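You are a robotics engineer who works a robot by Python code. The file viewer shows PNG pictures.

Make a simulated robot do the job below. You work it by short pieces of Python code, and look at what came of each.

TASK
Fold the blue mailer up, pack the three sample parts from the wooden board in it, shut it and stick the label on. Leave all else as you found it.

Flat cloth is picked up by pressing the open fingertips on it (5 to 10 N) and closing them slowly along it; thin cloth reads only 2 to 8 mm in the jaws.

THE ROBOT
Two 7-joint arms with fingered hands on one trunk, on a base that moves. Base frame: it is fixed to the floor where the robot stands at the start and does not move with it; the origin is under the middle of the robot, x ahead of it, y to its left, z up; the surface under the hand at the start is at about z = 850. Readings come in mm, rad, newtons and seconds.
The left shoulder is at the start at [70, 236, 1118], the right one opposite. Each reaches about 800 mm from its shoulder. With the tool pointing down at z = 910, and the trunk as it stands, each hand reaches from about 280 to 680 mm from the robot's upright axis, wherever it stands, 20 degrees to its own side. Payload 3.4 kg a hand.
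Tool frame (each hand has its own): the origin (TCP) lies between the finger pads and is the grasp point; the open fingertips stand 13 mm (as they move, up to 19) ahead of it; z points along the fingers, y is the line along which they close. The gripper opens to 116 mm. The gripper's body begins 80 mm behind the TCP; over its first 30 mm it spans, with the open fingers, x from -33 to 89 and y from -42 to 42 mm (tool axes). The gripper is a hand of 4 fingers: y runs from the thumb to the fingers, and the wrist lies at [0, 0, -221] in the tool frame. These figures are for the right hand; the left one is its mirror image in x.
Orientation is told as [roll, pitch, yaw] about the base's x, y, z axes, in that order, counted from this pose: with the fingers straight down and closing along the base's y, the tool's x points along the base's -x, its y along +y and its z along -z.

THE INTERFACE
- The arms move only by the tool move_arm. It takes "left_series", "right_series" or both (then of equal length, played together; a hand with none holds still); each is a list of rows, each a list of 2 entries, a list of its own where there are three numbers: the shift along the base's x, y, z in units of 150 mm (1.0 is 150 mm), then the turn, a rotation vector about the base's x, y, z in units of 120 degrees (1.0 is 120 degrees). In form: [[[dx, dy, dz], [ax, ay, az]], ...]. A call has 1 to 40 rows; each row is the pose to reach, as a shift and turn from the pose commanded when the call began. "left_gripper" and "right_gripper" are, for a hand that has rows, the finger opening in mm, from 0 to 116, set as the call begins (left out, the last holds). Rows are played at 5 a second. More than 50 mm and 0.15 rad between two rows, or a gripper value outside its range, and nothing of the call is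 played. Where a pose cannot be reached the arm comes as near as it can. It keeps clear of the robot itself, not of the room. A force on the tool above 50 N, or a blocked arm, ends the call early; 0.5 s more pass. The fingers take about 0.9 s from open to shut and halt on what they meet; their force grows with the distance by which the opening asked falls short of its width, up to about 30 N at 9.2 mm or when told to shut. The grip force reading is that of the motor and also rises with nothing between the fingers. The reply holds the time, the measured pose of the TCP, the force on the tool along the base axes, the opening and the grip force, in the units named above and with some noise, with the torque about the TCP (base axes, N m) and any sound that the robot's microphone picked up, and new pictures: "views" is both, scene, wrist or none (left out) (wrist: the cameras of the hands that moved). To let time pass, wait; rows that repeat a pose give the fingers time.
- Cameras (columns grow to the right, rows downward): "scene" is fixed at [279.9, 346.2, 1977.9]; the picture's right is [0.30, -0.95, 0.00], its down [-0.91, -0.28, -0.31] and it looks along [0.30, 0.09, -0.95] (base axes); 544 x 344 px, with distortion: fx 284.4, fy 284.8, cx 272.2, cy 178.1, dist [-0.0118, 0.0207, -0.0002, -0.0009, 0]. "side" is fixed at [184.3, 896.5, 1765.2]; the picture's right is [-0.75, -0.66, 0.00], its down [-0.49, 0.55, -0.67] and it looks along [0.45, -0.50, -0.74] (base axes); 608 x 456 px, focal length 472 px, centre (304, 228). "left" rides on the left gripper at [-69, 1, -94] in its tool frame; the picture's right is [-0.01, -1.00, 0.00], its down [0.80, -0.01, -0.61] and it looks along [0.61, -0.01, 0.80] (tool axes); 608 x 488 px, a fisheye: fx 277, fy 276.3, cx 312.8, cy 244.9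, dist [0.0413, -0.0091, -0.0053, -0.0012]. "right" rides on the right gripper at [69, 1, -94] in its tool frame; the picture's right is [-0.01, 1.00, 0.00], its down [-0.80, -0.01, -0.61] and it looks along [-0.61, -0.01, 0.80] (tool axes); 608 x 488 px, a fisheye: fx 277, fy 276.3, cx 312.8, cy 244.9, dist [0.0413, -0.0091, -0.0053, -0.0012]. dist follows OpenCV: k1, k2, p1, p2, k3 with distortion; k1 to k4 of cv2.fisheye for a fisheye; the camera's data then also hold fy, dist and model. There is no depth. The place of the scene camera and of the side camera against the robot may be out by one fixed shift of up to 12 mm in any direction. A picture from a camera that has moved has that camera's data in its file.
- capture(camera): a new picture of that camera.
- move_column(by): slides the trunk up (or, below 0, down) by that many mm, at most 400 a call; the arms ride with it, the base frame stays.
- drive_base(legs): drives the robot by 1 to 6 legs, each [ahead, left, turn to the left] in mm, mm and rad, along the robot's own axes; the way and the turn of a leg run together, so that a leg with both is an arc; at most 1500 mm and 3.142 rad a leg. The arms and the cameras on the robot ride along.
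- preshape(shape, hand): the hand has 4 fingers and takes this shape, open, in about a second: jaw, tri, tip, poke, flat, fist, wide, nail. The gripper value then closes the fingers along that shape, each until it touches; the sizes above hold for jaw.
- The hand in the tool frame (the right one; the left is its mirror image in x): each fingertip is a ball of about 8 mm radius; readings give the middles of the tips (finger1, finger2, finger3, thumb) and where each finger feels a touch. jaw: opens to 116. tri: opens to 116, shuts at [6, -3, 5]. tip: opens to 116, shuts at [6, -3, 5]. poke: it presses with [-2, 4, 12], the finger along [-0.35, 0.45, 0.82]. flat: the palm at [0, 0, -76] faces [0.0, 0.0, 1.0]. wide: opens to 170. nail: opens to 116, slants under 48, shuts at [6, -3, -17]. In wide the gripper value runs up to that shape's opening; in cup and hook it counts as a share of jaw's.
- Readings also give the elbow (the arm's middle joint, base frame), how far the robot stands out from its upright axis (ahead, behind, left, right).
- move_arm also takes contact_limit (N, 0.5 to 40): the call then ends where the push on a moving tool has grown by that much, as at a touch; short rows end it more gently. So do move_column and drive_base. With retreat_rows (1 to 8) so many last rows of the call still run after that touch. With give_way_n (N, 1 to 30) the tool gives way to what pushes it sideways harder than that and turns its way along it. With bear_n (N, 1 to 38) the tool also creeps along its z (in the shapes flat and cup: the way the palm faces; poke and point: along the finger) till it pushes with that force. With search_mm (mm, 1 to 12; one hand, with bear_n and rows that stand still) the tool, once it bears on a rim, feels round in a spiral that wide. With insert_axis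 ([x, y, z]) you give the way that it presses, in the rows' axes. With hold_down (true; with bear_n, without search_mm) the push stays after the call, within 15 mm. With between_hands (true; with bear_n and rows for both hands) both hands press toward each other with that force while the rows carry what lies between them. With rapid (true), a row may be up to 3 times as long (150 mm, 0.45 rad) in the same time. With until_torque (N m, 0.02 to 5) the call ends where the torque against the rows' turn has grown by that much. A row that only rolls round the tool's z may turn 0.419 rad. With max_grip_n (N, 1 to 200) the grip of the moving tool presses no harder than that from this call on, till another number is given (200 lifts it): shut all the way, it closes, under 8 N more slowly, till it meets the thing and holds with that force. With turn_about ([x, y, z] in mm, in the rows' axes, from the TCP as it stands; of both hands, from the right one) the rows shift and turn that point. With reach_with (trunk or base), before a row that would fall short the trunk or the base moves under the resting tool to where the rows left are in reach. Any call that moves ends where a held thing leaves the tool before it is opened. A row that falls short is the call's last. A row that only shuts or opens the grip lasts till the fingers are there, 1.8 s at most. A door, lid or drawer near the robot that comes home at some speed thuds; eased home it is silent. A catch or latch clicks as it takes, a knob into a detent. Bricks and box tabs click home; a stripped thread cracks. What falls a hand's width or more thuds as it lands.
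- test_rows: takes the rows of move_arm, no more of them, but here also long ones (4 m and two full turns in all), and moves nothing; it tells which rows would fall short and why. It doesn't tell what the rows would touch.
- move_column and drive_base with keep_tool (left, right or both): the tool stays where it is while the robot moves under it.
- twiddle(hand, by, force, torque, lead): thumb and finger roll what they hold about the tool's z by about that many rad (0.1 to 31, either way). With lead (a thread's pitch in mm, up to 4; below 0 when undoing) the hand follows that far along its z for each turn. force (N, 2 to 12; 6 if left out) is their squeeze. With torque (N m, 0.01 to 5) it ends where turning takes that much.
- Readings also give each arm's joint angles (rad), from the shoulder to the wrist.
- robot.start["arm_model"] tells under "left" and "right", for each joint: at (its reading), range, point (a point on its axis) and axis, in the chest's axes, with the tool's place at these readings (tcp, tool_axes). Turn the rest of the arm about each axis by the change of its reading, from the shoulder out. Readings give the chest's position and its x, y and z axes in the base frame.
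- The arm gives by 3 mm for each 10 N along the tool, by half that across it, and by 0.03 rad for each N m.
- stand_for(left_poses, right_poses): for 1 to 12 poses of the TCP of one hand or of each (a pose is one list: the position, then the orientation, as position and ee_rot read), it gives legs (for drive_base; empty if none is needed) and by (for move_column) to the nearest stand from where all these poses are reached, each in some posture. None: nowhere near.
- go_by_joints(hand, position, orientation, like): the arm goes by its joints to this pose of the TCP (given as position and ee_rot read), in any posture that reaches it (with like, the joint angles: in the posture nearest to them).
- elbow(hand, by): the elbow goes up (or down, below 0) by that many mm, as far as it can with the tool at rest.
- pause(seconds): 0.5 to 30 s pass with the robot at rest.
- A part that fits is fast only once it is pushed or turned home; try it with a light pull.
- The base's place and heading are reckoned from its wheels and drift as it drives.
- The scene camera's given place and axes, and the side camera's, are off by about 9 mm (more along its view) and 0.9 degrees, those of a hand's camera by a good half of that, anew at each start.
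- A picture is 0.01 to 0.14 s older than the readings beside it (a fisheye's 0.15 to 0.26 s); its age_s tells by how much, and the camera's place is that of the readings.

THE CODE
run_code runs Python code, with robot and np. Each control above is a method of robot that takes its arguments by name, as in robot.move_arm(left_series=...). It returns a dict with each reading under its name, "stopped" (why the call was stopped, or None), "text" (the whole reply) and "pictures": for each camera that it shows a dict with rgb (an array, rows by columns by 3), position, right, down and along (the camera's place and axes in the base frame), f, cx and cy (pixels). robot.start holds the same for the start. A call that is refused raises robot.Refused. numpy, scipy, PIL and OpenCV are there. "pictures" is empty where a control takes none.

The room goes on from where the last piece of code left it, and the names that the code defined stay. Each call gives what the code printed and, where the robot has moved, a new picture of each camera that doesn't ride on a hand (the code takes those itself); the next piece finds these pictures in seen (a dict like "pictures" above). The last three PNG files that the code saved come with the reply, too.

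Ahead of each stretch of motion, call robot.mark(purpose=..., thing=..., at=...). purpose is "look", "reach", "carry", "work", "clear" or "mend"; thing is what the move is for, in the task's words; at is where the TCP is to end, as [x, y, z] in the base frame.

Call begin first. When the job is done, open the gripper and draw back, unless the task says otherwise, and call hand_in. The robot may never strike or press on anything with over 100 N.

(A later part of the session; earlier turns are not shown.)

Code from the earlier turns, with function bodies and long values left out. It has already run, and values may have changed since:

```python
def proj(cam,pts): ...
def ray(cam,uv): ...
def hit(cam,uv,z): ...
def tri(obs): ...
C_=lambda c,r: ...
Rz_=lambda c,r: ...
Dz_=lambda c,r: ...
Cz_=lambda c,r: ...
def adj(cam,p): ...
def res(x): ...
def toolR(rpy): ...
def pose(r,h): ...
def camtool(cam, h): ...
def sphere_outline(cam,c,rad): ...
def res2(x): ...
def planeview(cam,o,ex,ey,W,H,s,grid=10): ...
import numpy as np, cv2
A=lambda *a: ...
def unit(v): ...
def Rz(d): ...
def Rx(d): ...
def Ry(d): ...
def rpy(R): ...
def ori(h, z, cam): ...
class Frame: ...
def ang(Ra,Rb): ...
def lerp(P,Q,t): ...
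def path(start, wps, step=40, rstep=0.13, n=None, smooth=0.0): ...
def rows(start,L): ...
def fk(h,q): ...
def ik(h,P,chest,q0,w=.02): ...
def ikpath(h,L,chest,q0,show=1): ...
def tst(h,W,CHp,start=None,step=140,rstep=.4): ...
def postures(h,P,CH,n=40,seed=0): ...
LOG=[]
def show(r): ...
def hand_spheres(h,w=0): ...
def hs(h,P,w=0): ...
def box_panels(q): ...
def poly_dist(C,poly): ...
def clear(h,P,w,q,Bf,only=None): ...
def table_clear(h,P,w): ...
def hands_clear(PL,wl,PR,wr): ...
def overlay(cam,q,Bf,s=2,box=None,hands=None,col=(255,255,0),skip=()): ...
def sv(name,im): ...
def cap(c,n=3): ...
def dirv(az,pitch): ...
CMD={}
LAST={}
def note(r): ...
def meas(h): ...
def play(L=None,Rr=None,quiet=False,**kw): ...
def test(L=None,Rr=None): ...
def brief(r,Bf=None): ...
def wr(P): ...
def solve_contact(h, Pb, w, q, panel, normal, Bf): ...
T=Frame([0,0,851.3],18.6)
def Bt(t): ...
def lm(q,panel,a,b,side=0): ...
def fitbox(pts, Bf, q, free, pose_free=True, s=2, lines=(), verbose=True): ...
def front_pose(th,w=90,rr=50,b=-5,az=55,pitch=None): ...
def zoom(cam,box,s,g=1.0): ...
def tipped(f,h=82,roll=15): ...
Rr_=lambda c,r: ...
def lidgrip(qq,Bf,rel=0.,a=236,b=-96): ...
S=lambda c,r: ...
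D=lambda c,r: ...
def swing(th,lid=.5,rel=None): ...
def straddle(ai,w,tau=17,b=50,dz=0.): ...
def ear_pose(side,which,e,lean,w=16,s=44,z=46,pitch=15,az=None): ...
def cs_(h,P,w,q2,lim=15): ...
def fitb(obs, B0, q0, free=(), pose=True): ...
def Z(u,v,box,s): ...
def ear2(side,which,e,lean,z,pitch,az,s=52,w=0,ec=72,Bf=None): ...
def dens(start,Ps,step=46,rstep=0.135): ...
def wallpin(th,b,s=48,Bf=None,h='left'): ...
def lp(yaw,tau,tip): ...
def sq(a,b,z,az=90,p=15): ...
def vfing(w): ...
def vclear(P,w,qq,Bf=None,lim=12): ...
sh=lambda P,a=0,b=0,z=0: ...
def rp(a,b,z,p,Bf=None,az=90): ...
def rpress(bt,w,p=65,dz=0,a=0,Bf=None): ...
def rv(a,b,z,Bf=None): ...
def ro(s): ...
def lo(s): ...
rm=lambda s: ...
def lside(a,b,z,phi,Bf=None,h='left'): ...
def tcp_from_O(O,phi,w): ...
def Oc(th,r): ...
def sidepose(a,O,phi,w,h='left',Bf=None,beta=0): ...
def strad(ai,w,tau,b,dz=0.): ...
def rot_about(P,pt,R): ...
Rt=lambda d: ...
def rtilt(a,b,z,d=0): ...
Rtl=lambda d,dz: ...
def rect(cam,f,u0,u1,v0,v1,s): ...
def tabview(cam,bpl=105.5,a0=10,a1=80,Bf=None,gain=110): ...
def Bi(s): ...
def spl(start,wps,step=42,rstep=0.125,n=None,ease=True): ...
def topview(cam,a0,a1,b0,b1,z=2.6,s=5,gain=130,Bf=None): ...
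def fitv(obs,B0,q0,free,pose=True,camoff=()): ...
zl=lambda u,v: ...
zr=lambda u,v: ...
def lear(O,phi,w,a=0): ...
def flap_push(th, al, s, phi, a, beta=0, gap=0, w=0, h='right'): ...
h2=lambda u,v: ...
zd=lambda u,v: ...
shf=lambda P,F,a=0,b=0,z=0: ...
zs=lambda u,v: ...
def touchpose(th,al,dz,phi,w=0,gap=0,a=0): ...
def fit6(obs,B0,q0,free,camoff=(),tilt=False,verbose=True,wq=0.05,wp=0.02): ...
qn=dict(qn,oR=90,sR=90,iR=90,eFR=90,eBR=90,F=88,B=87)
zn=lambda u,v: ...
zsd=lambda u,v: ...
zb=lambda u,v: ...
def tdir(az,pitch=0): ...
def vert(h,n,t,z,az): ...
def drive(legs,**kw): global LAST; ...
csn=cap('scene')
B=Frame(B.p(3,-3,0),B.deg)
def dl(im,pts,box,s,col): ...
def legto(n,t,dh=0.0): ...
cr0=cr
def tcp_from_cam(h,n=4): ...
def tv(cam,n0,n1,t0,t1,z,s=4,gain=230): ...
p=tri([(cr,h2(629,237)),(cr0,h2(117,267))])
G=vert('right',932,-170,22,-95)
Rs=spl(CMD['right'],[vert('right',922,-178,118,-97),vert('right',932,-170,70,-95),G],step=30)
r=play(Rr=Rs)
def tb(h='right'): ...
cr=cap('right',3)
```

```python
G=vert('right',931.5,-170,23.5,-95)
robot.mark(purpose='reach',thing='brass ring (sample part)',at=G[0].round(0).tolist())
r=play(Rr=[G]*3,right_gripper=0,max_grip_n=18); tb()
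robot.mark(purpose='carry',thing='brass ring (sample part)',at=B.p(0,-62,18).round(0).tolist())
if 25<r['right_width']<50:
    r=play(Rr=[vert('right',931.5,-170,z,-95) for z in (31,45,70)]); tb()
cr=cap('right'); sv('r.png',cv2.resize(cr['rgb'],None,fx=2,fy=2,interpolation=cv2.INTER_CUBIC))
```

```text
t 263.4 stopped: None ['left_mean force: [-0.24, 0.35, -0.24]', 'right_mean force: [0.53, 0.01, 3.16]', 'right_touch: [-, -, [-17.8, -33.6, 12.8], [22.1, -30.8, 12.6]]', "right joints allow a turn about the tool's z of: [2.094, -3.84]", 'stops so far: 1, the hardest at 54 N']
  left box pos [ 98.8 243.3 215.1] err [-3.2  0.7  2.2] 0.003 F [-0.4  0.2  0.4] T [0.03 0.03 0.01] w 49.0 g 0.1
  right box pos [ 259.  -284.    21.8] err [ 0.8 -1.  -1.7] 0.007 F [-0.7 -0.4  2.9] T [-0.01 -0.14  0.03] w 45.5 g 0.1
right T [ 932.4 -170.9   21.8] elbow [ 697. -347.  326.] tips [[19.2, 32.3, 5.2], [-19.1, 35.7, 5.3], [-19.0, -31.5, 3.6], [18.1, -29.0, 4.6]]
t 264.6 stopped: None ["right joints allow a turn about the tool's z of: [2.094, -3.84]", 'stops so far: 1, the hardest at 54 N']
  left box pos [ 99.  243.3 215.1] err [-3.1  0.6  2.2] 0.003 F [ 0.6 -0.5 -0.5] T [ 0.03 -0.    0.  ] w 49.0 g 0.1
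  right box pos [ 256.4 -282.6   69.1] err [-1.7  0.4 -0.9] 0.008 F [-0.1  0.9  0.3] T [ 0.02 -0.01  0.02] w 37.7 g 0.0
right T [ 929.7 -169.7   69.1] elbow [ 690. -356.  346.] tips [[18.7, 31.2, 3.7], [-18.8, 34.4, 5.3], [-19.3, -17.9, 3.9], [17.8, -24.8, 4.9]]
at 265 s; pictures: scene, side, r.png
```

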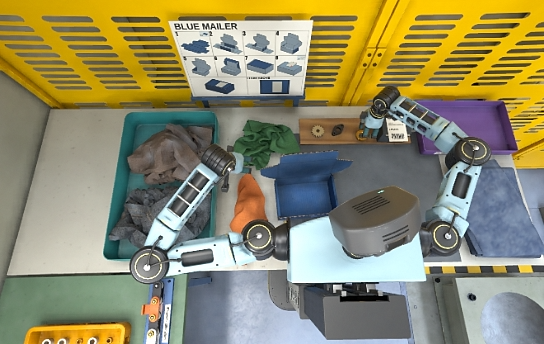

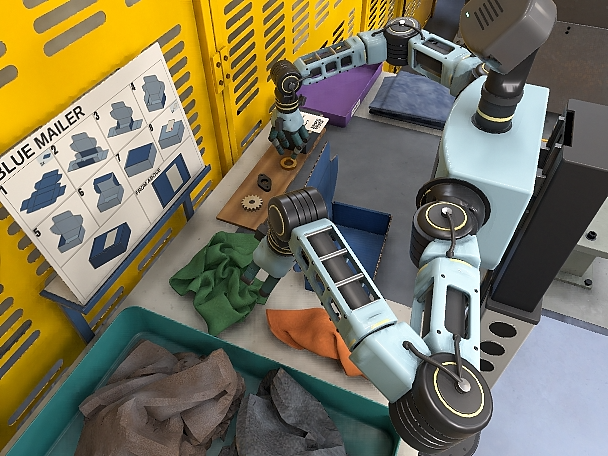

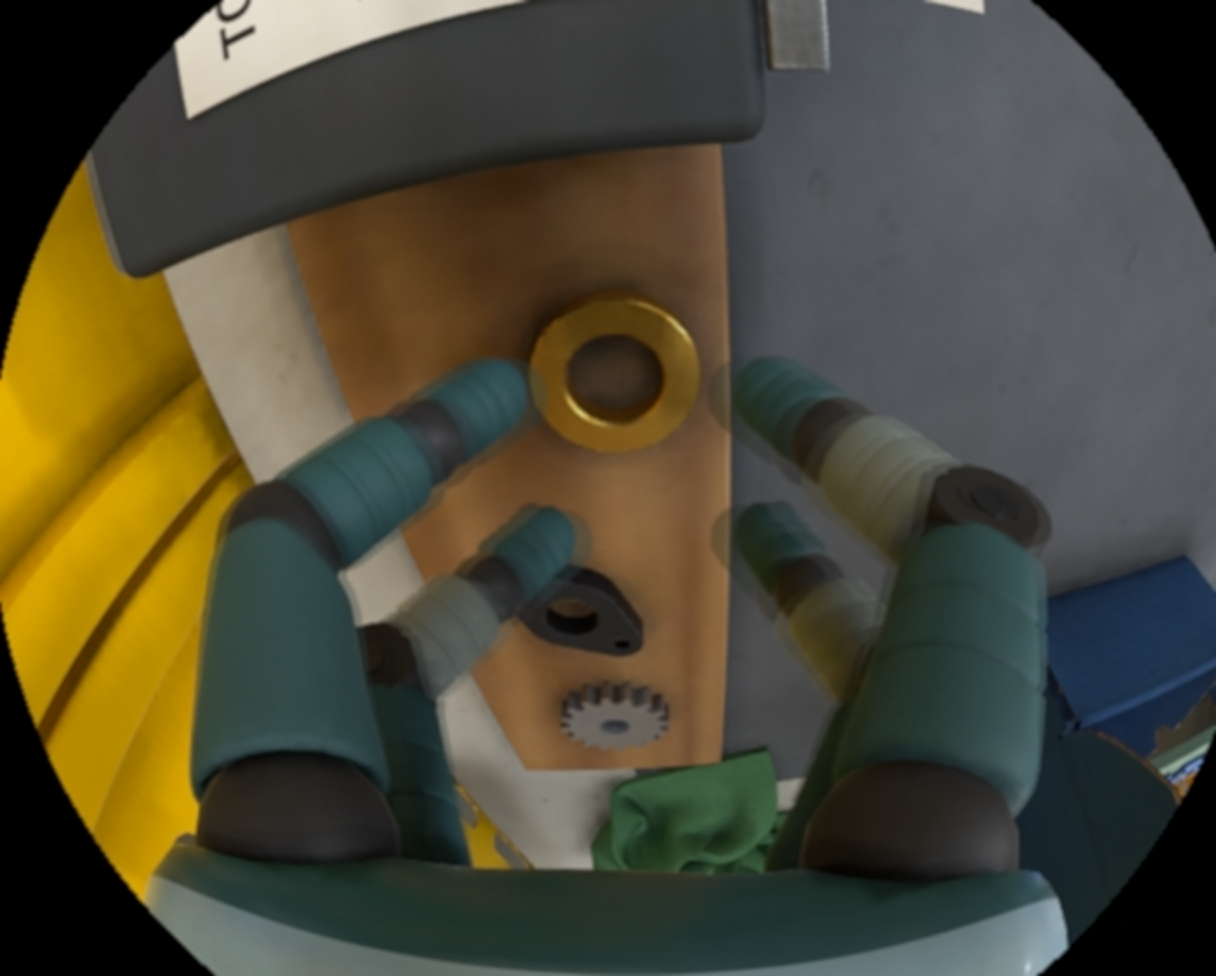

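```python
robot.mark(purpose='mend',thing='brass ring (sample part)',at=G[0].round(0).tolist())
Rs=[vert('right',931.5,-170,z,-95) for z in (66,54,40,30,25,24.5)]
r=play(Rr=Rs,right_gripper=58); tb()
def grip(h,force,tries=3):
    for i in range(tries):
        r=play(**{'Rr' if h=='right' else 'L':[CMD[h]]},**{h+'_gripper':0},max_grip_n=force)
        if r[h+'_grip_force']>0.6*force: break
    tb(h); return r
r=grip('right',18)
cr=cap('right'); sv('r.png',cv2.resize(cr['rgb'],None,fx=2,fy=2,interpolation=cv2.INTER_CUBIC))
```

```text
t 266.7 stopped: None ["right joints allow a turn about the tool's z of: [2.094, -3.84]", 'stops so far: 1, the hardest at 54 N']
  left box pos [ 98.9 243.1 215.1] err [-3.1  0.4  2.2] 0.003 F [ 0.  -1.  -0.3] T [-0.01 -0.01  0.01] w 49.0 g 0.1
  right box pos [ 257.9 -281.6   24.7] err [-0.2  1.4  0.2] 0.008 F [ 0.8 -0.1  0.7] T [-0.05 -0.01 -0.05] w 57.5 g 0.1
right T [ 931.2 -168.6   24.7] elbow [ 696. -349.  323.] tips [[20.0, 37.0, 3.5], [-18.7, 37.3, 3.9], [-19.1, -37.4, 4.5], [18.3, -37.1, 5.4]]
t 268.5 stopped: None ['left_mean force: [0.05, -0.06, -0.03]', 'right_mean force: [-0.14, -0.06, 1.09]', 'right_touch: [[14.8, 18.4, 10.6], [-14.4, 18.2, 11.0], [-14.9, -17.7, 10.6], [14.9, -16.2, 11.7]]', "right joints allow a turn about the tool's z of: [2.094, -3.84]", 'stops so far: 1, the hardest at 54 N']
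  left box pos [ 99.4 243.9 213.3] err [-2.7  1.2  0.4] 0.004 F [ 0.7  0.  -0.2] T [ 0.    0.01 -0.03] w 49.0 g 0.2
  right box pos [ 256.8 -281.5   29. ] err [-1.4  1.5  4.5] 0.007 F [ 1.3 -0.3  6.8] T [ 0.03 -0.03  0.03] w 24.9 g 11.7
right T [ 930.  -168.6   29. ] elbow [ 697. -351.  328.] tips [[18.5, 17.7, 2.5], [-18.5, 17.6, 1.9], [-18.4, -16.7, 3.0], [19.2, -15.8, 2.6]]
at 268 s; pictures: scene, side, r.png
```

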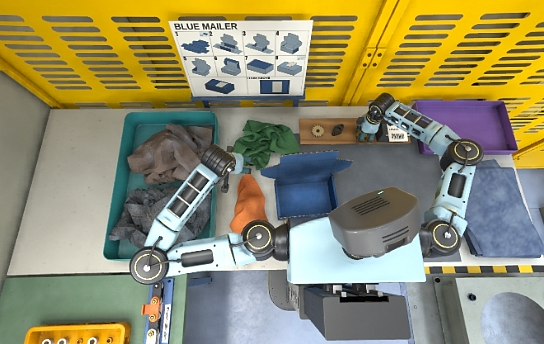

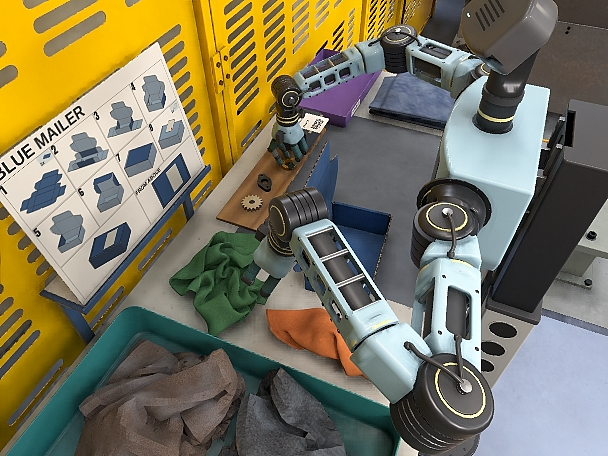

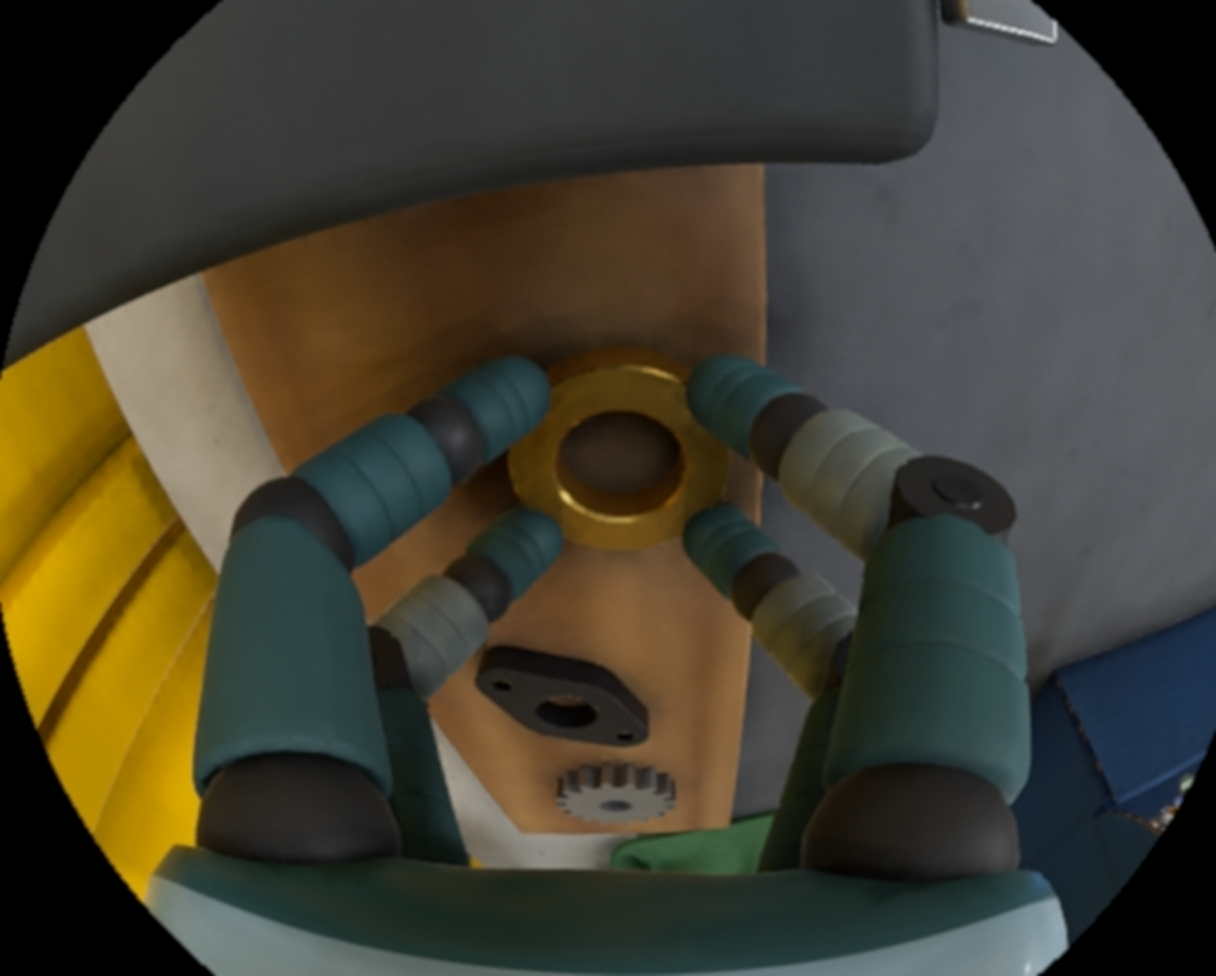

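```python
import inspect
cr=cap('right'); cs=cap('scene'); cd=cap('side')
sv('a.png',zoom(cr,(0,0,608,488),2))
sv('b.png',zoom(cd,(0,0,608,456),2))
sv('c.png',zoom(cs,(100,0,460,260),3))
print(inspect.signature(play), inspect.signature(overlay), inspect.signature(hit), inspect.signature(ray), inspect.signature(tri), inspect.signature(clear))
```

```text
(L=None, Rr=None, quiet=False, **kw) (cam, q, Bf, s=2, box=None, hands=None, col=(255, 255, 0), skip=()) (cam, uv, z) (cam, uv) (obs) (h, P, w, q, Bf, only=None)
at 268 s; pictures: a.png, b.png, c.png
```

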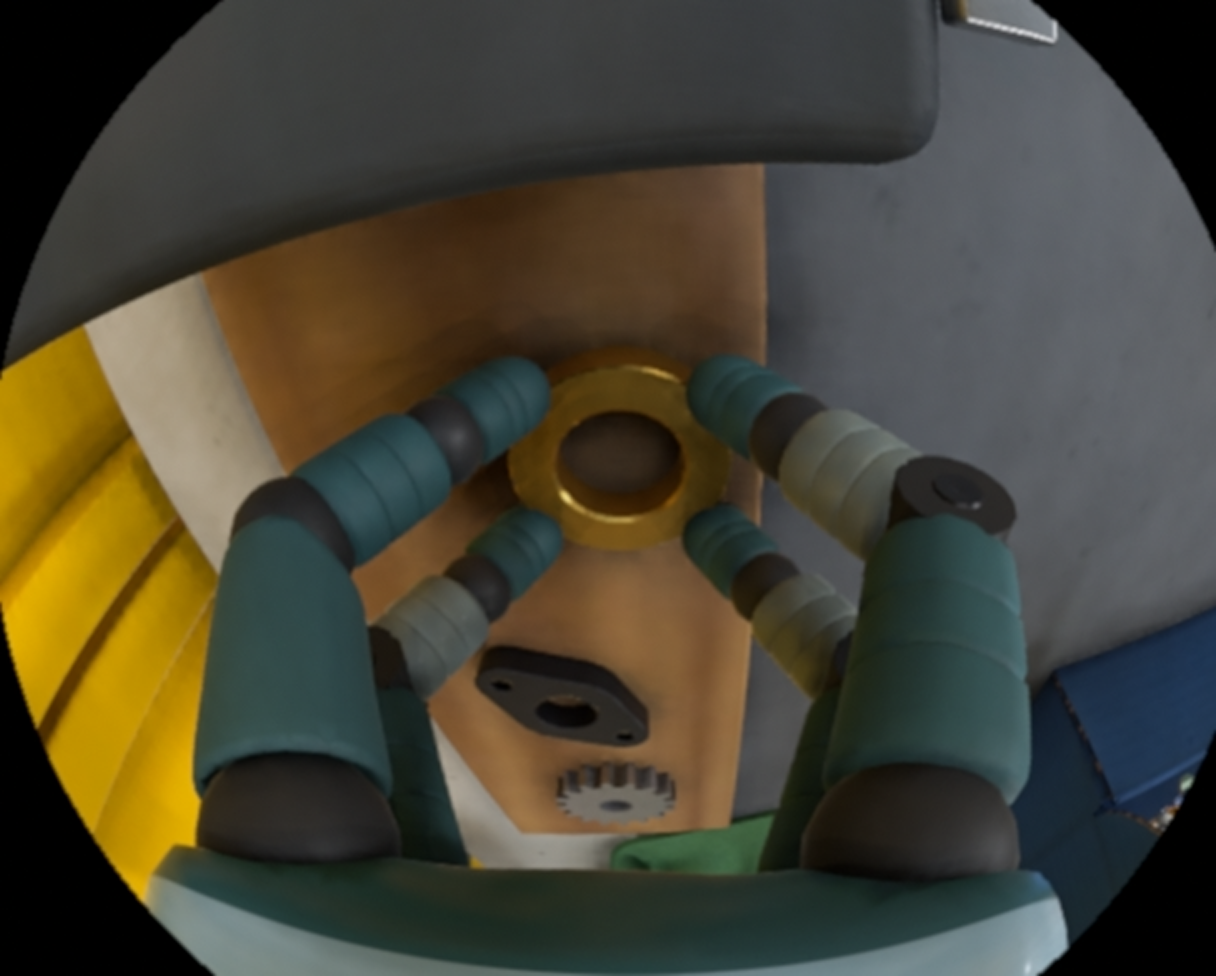

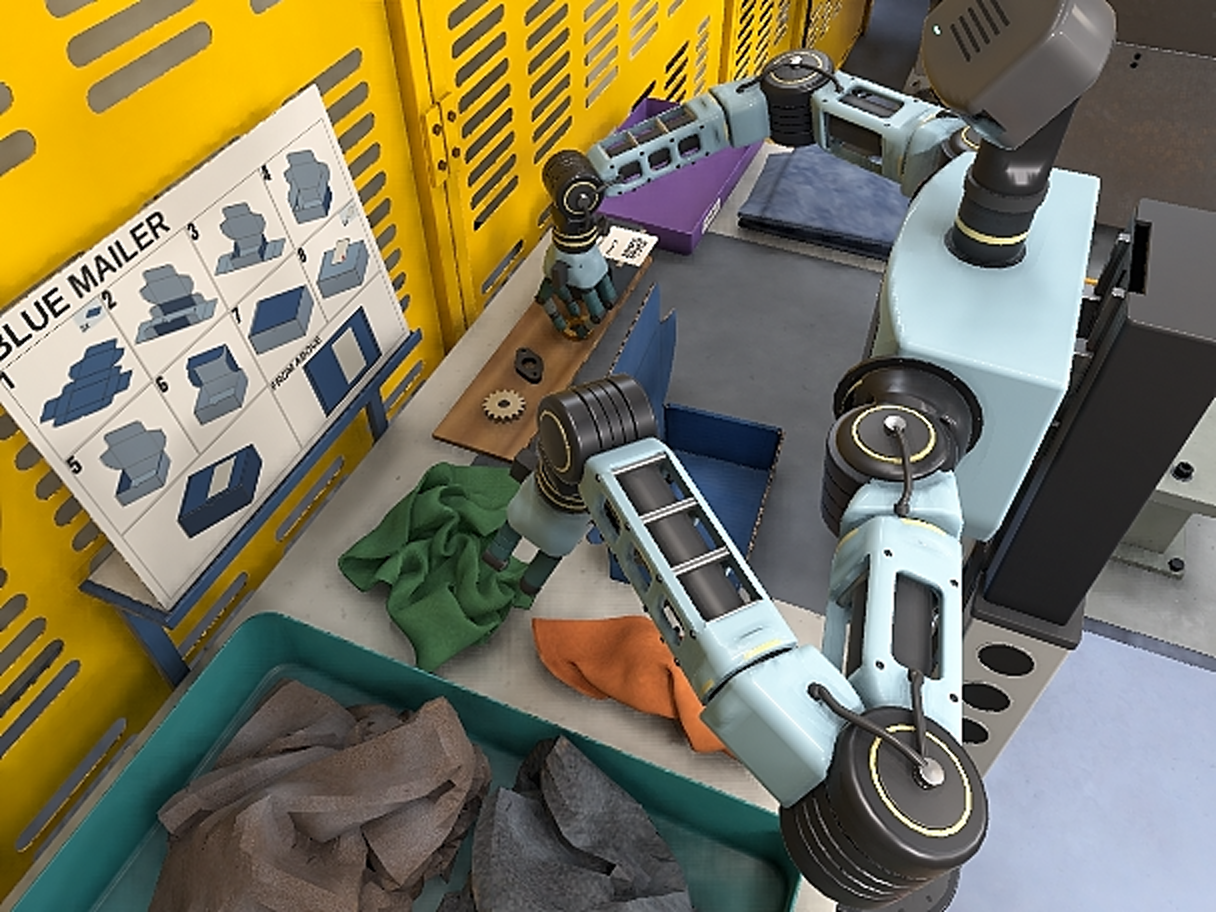

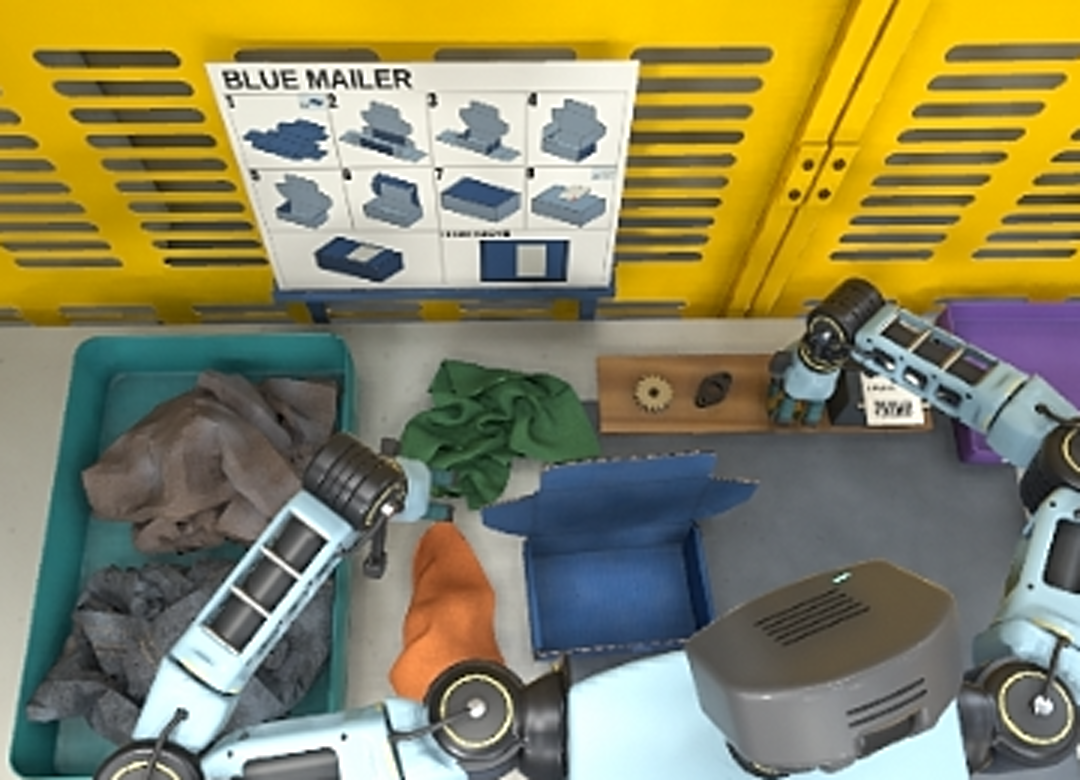

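```python
Pg=vert('right',931,-169.5,21.3,-95)
robot.mark(purpose="mend",thing="brass ring (grip lower)",at=[float(x) for x in Pg[0]])
r=play(Rr=[CMD['right'],lerp(CMD['right'],Pg,0.5),Pg],right_gripper=48)
tb('right'); print(r['right_contact_force'], r.get('right_touch'))
```

```text
t 271.3 stopped: None ['right_touch: [-, -, -, [19.2, -35.4, 13.4]]', "right joints allow a turn about the tool's z of: [2.094, -3.84]", 'stops so far: 1, the hardest at 54 N']
  left box pos [101.5 243.2 212.9] err [-0.6  0.5 -0. ] 0.006 F [ 0.1 -1.6 -0.8] T [ 0.04 -0.01  0.03] w 49.0 g 0.1
  right box pos [ 256.6 -281.9   22.1] err [-1.1  0.6  0.8] 0.007 F [ 0.7 -1.8  1.8] T [-0.04 -0.05 -0.02] w 48.1 g 0.0
right T [ 929.9 -169.    22.1] elbow [ 693. -350.  324.] tips [[19.7, 31.5, 5.1], [-19.0, 31.9, 5.1], [-18.9, -31.6, 4.6], [17.4, -31.3, 5.4]]
[1.4, -1.4, 1.8] [None, None, None, [19.2, -35.4, 13.4]]
at 271 s; pictures: scene, side
```

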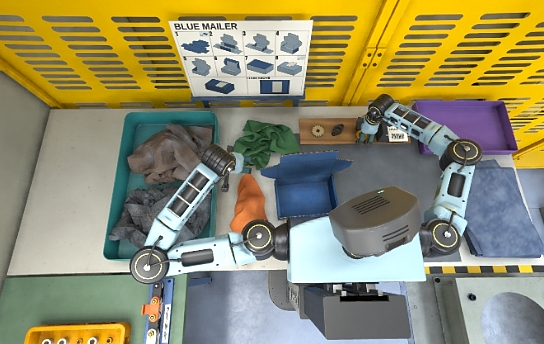

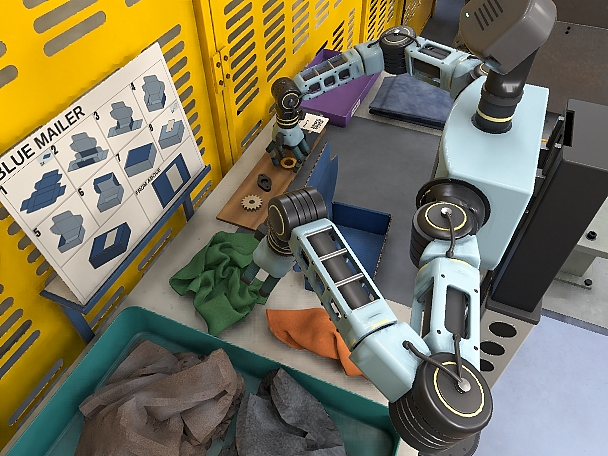

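```python
robot.mark(purpose="reach",thing="brass ring",at=[float(x) for x in Pg[0]])
r=play(Rr=[CMD['right']],right_gripper=0,max_grip_n=10)
tb('right'); print(r['right_contact_force'], r.get('right_touch'))
cr=cap('right'); sv('a.png',zoom(cr,(150,100,470,400),3))
```

```text
t 272.1 stopped: None ['left_mean force: [0.35, -0.08, 0.12]', 'right_mean force: [0.25, -0.32, 2.72]', 'right_touch: [[14.4, 32.5, 14.4], [-18.0, 23.8, 12.4], -, [19.3, -26.0, 12.9]]', "right joints allow a turn about the tool's z of: [2.094, -3.84]", 'stops so far: 1, the hardest at 54 N']
  left box pos [101.2 243.6 212.8] err [-0.8  0.9 -0.1] 0.006 F [-0.2  0.1 -0.2] T [-0.    0.04  0.  ] w 49.0 g 0.2
  right box pos [ 256.6 -281.4   22.4] err [-1.1  1.   1.1] 0.007 F [0.4 0.4 4.1] T [-0.06 -0.07  0.04] w 34.4 g 0.0
right T [ 929.8 -168.6   22.4] elbow [ 693. -350.  324.] tips [[18.9, 29.8, 4.0], [-18.8, 23.8, 5.2], [-18.8, -24.8, 5.5], [18.2, -24.4, 5.0]]
[0.2, 0.5, 4.1] [[14.4, 32.5, 14.4], [-18.0, 23.8, 12.4], None, [19.3, -26.0, 12.9]]
at 272 s; pictures: scene, side, a.png
```

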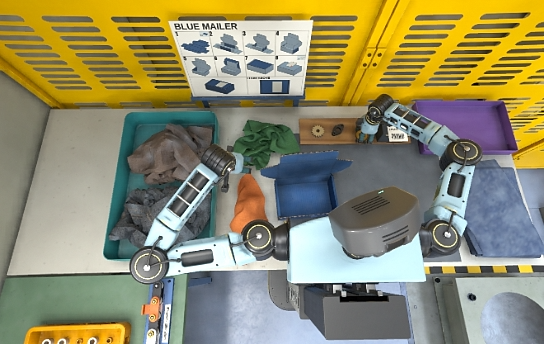

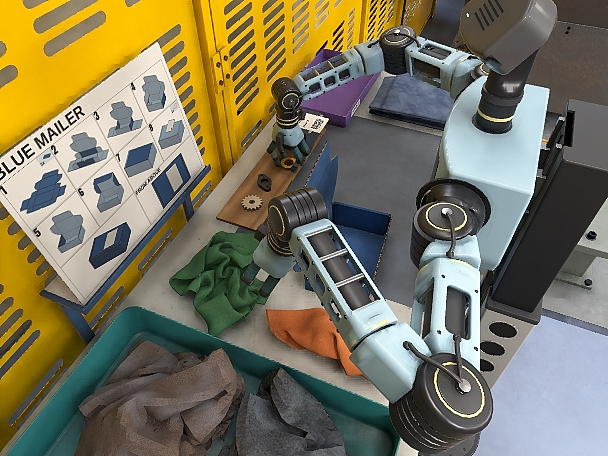

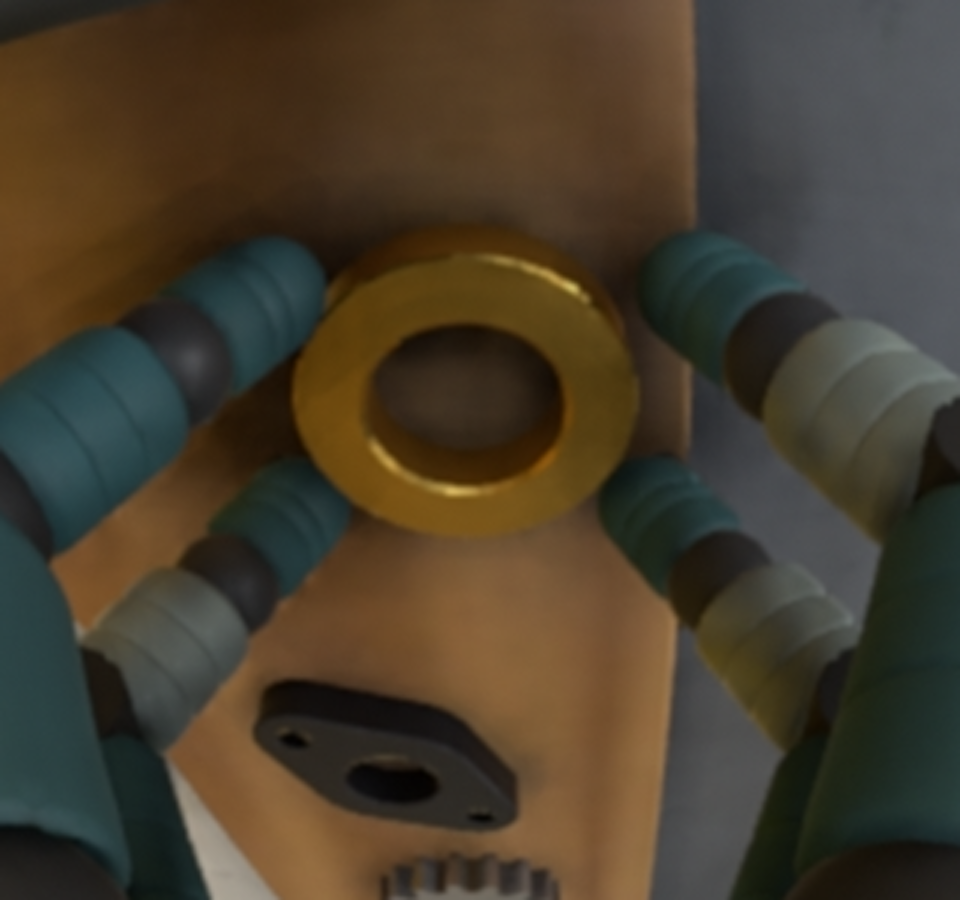

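```python
r=robot.pause(seconds=0.5); LAST=r; LOG.append(r)
tb('right'); print(r['right_contact_force'], r.get('right_touch'), r['right_width'], r['right_grip_force'])
cr=cap('right'); sv('a.png',zoom(cr,(150,100,470,400),3))
```

```text
right T [ 929.5 -168.6   22.2] elbow [ 693. -350.  324.] tips [[18.7, 26.2, 4.3], [-18.9, 23.1, 4.1], [-18.8, -21.0, 3.5], [19.6, -22.4, 3.3]]
[-0.8, -0.5, 4.1] [[14.6, 20.3, 4.0], [-17.8, 21.2, 8.6], [-14.8, -16.4, 3.8], [14.7, -16.6, 4.6]] 30.6 10.3
at 273 s; pictures: scene, side, a.png
```

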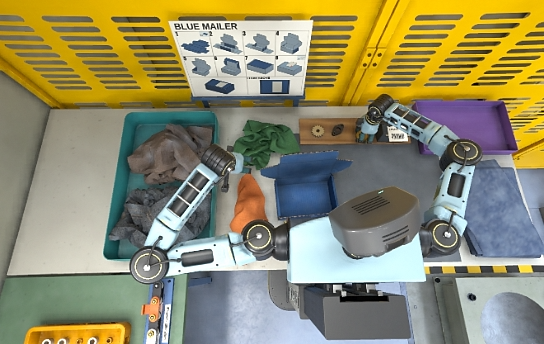

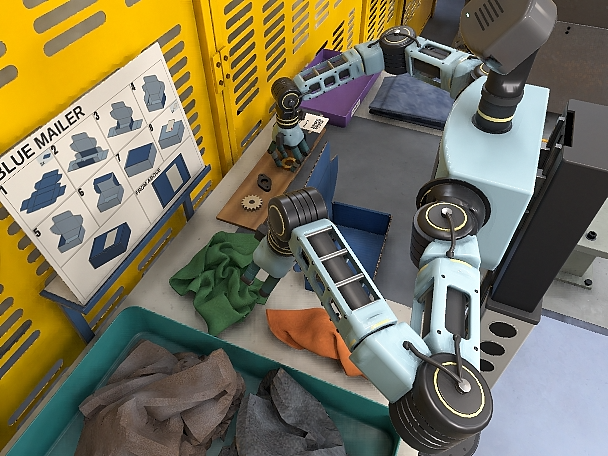

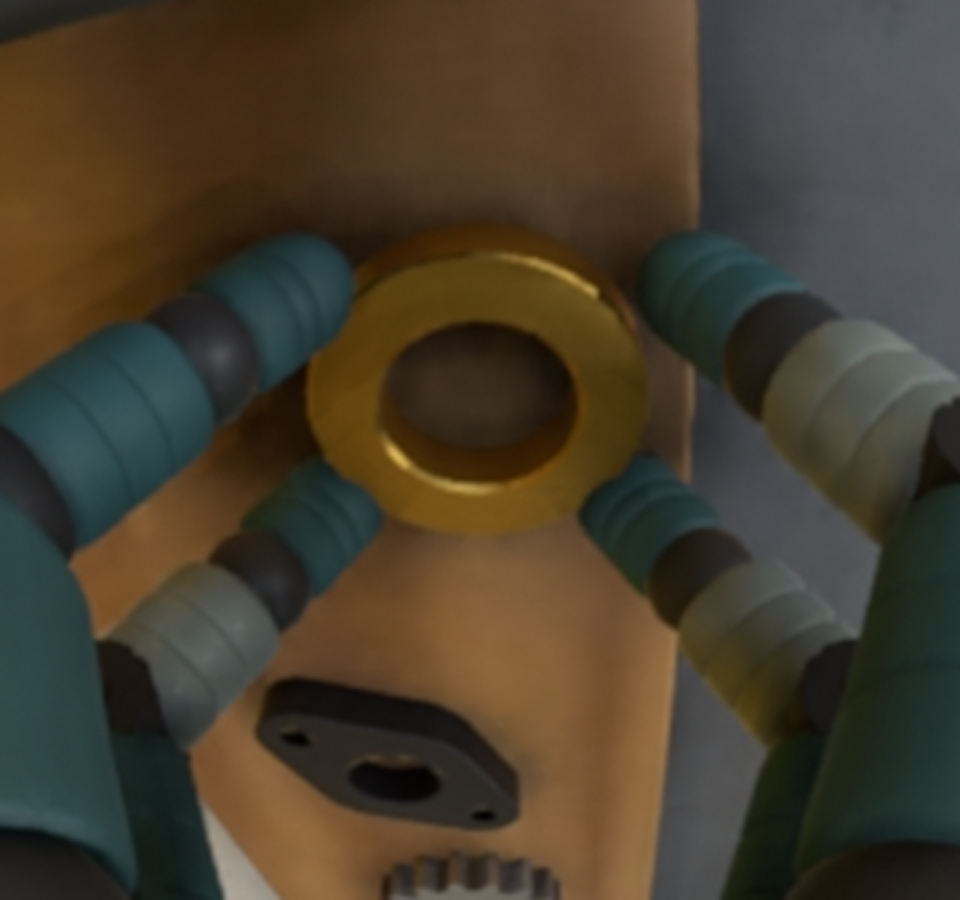

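```python
def vB(h,a,b,z,az): return (B.p(a,b,z),ori(h,A(0,0,-1),tdir(az)))
cs=cap('scene'); cd=cap('side')
sv('a.png',overlay(cs,qn,B,5,box=(250,130,370,240)))
wps=[vert('right',929,-170,45,-95),vert('right',880,-178,105,-94),vert('right',750,-172,135,-90),vert('right',665,-110,135,-87),vB('right',-4,-66,118,-85.3),vB('right',-4,-60,60,-85.3),vB('right',-4,-60,24,-85.3)]
pth=[vert('right',931,-169.5,29,-95)]; pth+=spl(pth[0],wps,step=42)
for P in pth: print(T.inv(P[0]).round(0),cs_('right',P,34,qn,25))
print(test(Rr=pth))
print(cs_('right',vB('right',-4,-60,16,-85.3),46,qn,30))
```

```text
[ 931. -169.   29.] {}
[ 927. -171.   53.] {}
[ 904. -175.   86.] {}
[ 871. -179.  109.] {}
[ 833. -181.  122.] {}
[ 793. -180.  131.] {}
[ 754. -173.  135.] {}
[ 717. -156.  135.] {}
[ 684. -131.  135.] {}
[ 660. -100.  135.] {}
[653. -60. 133.] {}
[652. -19. 129.] {}
[652.  20. 121.] {}
[652.  30.  83.] {'eFR': (23.1, 7), 'eBR': (24.3, 7), 'oR': (24.5, 7), 'sR': (18.0, 7), 'iR': (18.0, 7)}
[652.  31.  42.] {'F': (14.2, 3), 'B': (23.4, 3), 'lid': (23.4, 3), 'eFR': (19.9, 3), 'eBR': (19.7, 3), 'oR': (22.2, 3), 'sR': (15.7, 3), 'iR': (15.7, 3)}
[652.  31.  24.] {'base': (8.4, 7), 'F': (13.5, 3), 'B': (22.4, 3), 'eFR': (19.4, 3), 'eBR': (19.4, 3), 'oR': (22.2, 3), 'sR': (15.9, 2), 'iR': (15.7, 3)}
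16 rows: every row is in reach
None
{'base': (0.4, 7), 'F': (9.2, 3), 'B': (18.0, 3), 'lid': (27.5, 3), 'eFR': (19.4, 2), 'eBR': (19.4, 3), 'oR': (22.0, 1), 'sR': (15.6, 1), 'iR': (15.6, 1)}
at 273 s; pictures: scene, side, a.png
```

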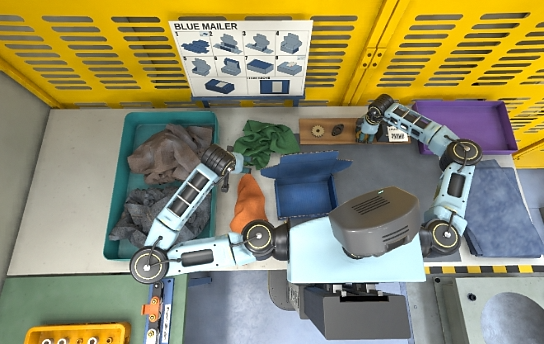

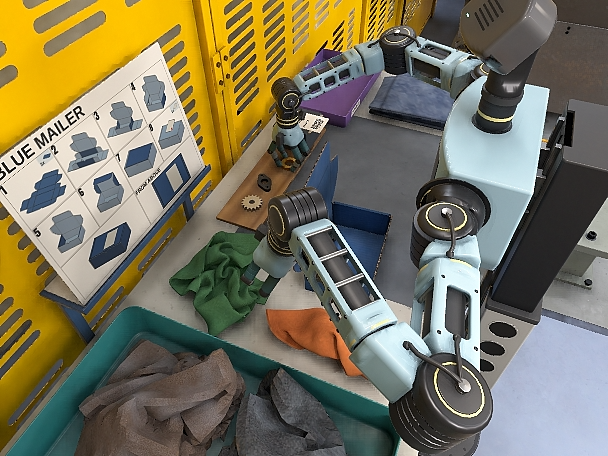

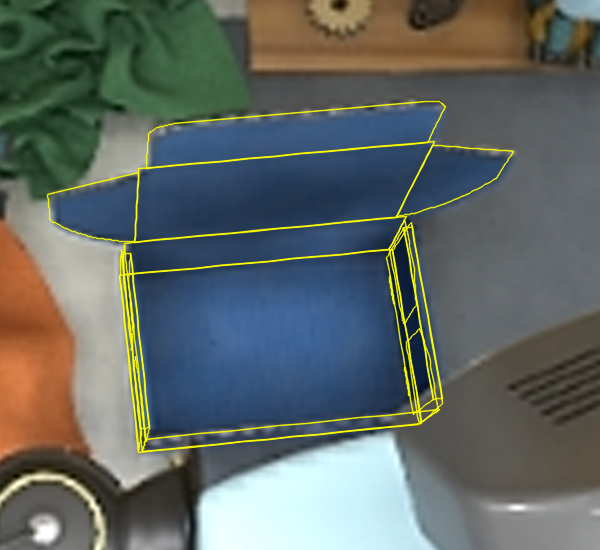

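```python
wps=[vert('right',929,-170,45,-95),vert('right',880,-178,105,-94),vert('right',750,-172,135,-90),vert('right',665,-110,135,-87),vB('right',0,-72,125,-85.3),vB('right',0,-60,100,-85.3)]
pth=[vert('right',931,-169.5,29,-95)]; pth+=spl(pth[0],wps,step=42)
robot.mark(purpose="carry",thing="brass ring",at=[float(x) for x in vB('right',0,-60,16,-85.3)[0]])
r=play(Rr=pth)
tb('right'); print(r['right_contact_force'], r.get('right_touch'))
cr=cap('right'); sv('a.png',overlay(cr,qn,B,2))
```

```text
t 276.0 stopped: None ['right_touch: [[14.5, 19.2, 4.6], [-14.3, 18.4, 3.7], [-14.4, -15.1, 3.3], [16.2, -16.2, 4.0]]', "right joints allow a turn about the tool's z of: [1.222, -4.712]", 'stops so far: 1, the hardest at 54 N']
  left box pos [101.4 243.2 212.8] err [-0.7  0.5 -0.1] 0.006 F [ 0.2  0.2 -0.1] T [-0.02 -0.   -0.03] w 49.0 g 0.0
  right box pos [ -2.1 -58.1 101.2] err [-2.1  1.9  1.2] 0.006 F [-0.4  0.4 -0.4] T [ 0.01 -0.   -0.01] w 29.3 g 9.6
right T [653.5  32.6 101.2] elbow [ 727. -260.  377.] tips [[18.6, 24.0, 3.6], [-18.9, 21.4, 3.9], [-19.0, -19.2, 3.5], [19.2, -19.4, 3.8]]
[-0.5, 0.2, -0.4] [[14.5, 19.2, 4.6], [-14.3, 18.4, 3.7], [-14.4, -15.1, 3.3], [16.2, -16.2, 4.0]]
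at 276 s; pictures: scene, side, a.png
```

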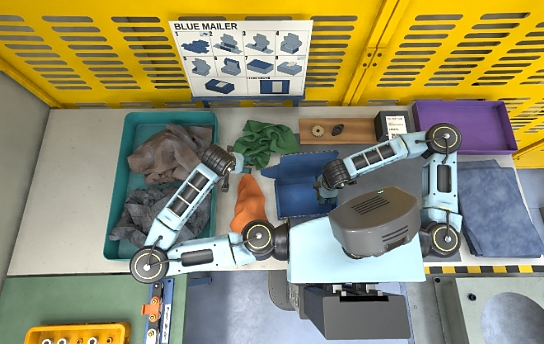

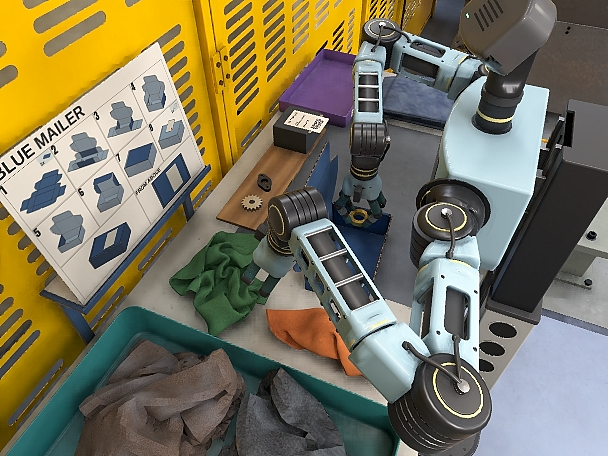

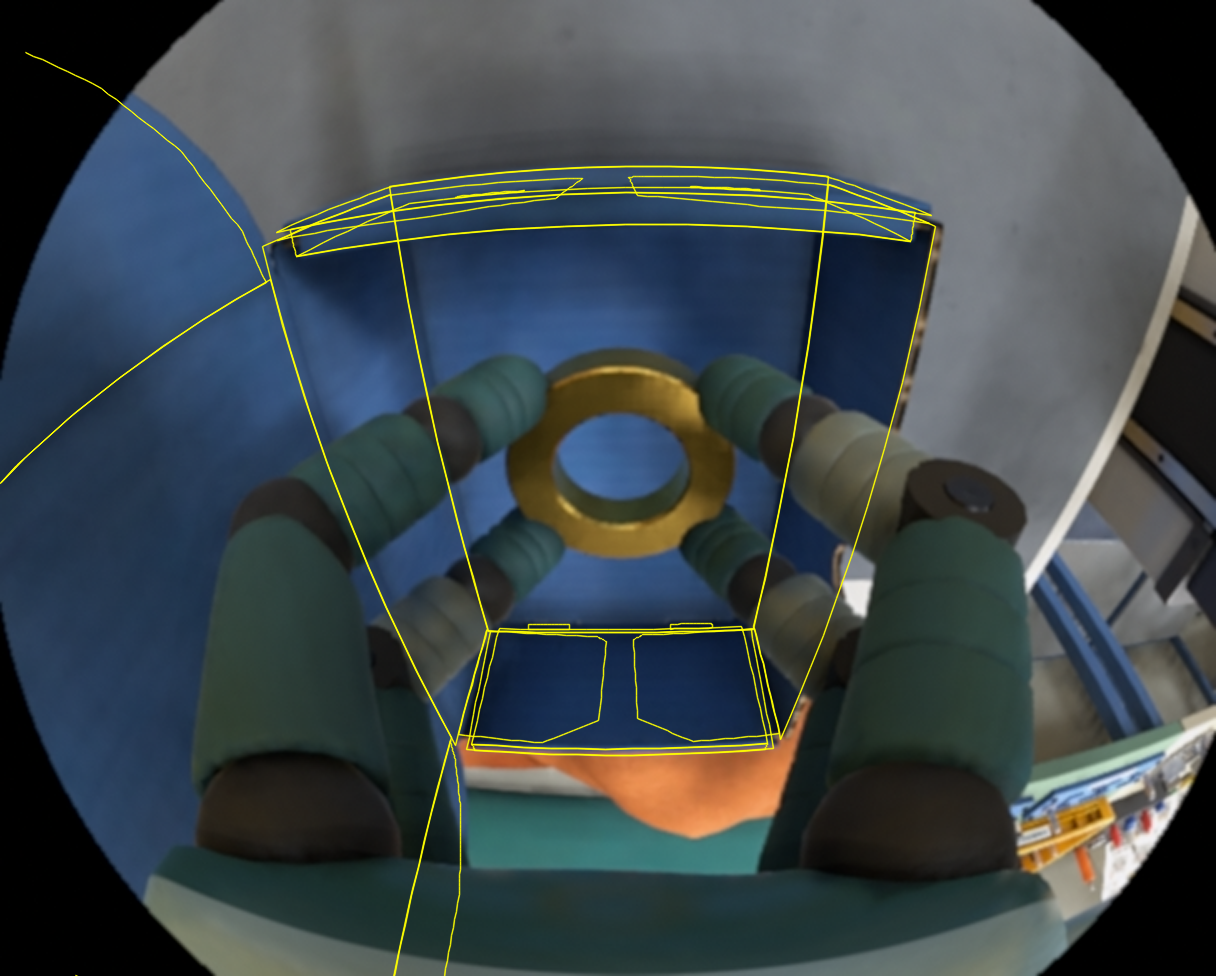

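```python
Pp=vB('right',1,-61,15.5,-85.3)
pth=[vB('right',1,-61,z,-85.3) for z in (75,45,27,19,15.5)]
robot.mark(purpose="carry",thing="brass ring",at=[float(x) for x in Pp[0]])
r=play(Rr=pth)
tb('right'); print(r['right_contact_force'], r.get('right_touch'))
```

```text
t 277.6 stopped: None ['right_touch: [[15.2, 19.6, 3.9], [-14.9, 18.7, 3.5], [-15.1, -14.9, 3.4], [15.9, -15.9, 3.4]]', "right joints allow a turn about the tool's z of: [1.222, -4.887]", 'stops so far: 1, the hardest at 54 N']
  left box pos [101.5 243.7 212.7] err [-0.6  1.  -0.2] 0.005 F [-0.1  0.5  0.3] T [0.04 0.02 0.03] w 49.0 g 0.1
  right box pos [ -1.3 -60.9  16. ] err [-2.3  0.1  0.5] 0.005 F [-0.7  1.1 -1.1] T [ 0.01 -0.    0.01] w 29.3 g 10.0
right T [654.5  29.9  16. ] elbow [ 727. -251.  331.] tips [[18.6, 24.0, 3.6], [-18.9, 21.4, 3.9], [-19.0, -19.2, 3.5], [19.2, -19.4, 3.8]]
[-1.1, 0.7, -1.1] [[15.2, 19.6, 3.9], [-14.9, 18.7, 3.5], [-15.1, -14.9, 3.4], [15.9, -15.9, 3.4]]
at 278 s; pictures: scene, side
```

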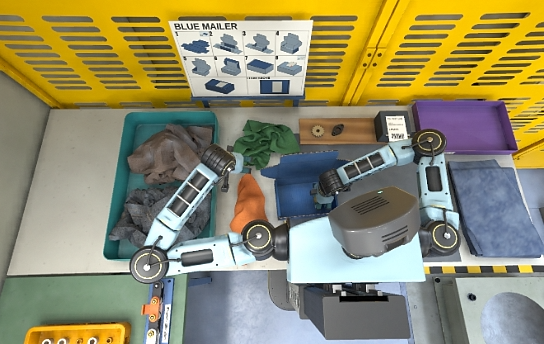

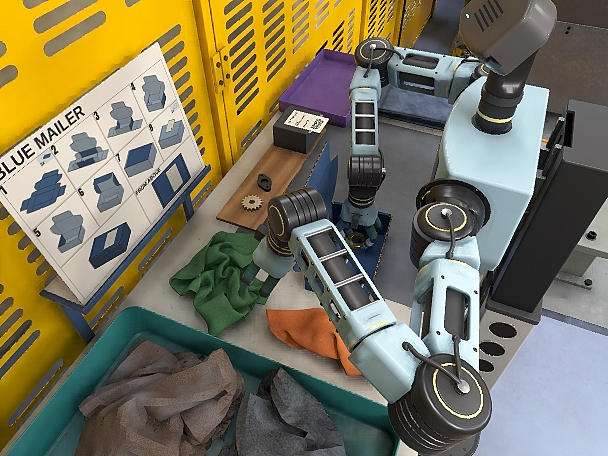

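```python
cs=cap('scene'); cd=cap('side')
for nm,u1,u2 in [('sheet BR',(303,96.3),(203,168.5)),('sheet TR',(312.8,20),(158,42)),('ledge R',(305,97.5),(209,168))]:
    p=tri([(cs,u1),(cd,u2)]); p=p[0] if isinstance(p,tuple) else p
    print(nm,T.inv(p).round(0))
wps=[vB('right',1,-61,70,-85.3),vB('right',0,-75,122,-85.3),vert('right',668,-110,132,-82),vert('right',752,-170,130,-72),vert('right',860,-145,115,-58),vert('right',950,-78,80,-47.5),vert('right',958,-70,55,-47.5)]
pth=[vB('right',1,-61,14.5,-85.3),vB('right',1,-61,15.5,-85.3)]; pth+=spl(pth[-1],wps,step=46)
for P in pth: print(T.inv(P[0]).round(0),cs_('right',P,44,qn,25))
print(test(Rr=pth))
```

```text
sheet BR [1025.   91.  168.]
sheet TR [1068.   95.  478.]
ledge R [1015.   84.  169.]
[657.  30.  14.] {'base': (-1.1, 7), 'F': (14.8, 3), 'B': (13.6, 3), 'lid': (24.3, 2), 'eFR': (18.4, 2), 'eBR': (18.4, 3), 'oR': (20.8, 1), 'sR': (14.3, 1), 'iR': (14.3, 1)}
[657.  30.  15.] {'base': (-0.1, 7), 'F': (14.8, 3), 'B': (13.6, 3), 'lid': (24.0, 2), 'eFR': (18.4, 2), 'eBR': (18.4, 3), 'oR': (20.9, 1), 'sR': (14.5, 1), 'iR': (14.5, 1)}
[657.  30.  41.] {'F': (15.8, 3), 'B': (15.0, 3), 'lid': (15.0, 3), 'eFR': (19.0, 3), 'eBR': (18.8, 3), 'oR': (21.2, 3), 'sR': (14.7, 3), 'iR': (14.7, 3), 'dR': (23.2, 3)}
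[657.  29.  84.] {'lid': (17.3, 3), 'eFR': (22.3, 7), 'eBR': (22.0, 7), 'oR': (23.4, 7), 'sR': (17.0, 7), 'iR': (17.0, 7), 'dR': (24.2, 3)}
[657.  14. 123.] {'lid': (20.4, 3), 'dR': (21.0, 3)}
[656. -29. 129.] {'dR': (24.9, 3)}
[658. -71. 131.] {}
[ 670. -112.  132.] {'dR': (23.7, 3)}
[ 701. -141.  132.] {}
[ 737. -164.  131.] {}
[ 779. -173.  128.] {}
[ 820. -162.  123.] {}
[ 859. -146.  115.] {}
[ 895. -124.  107.] {}
[927. -98.  96.] {}
[953. -75.  73.] {}
[958. -70.  55.] {}
17 rows: every row is in reach
None
at 278 s; pictures: scene, side
```

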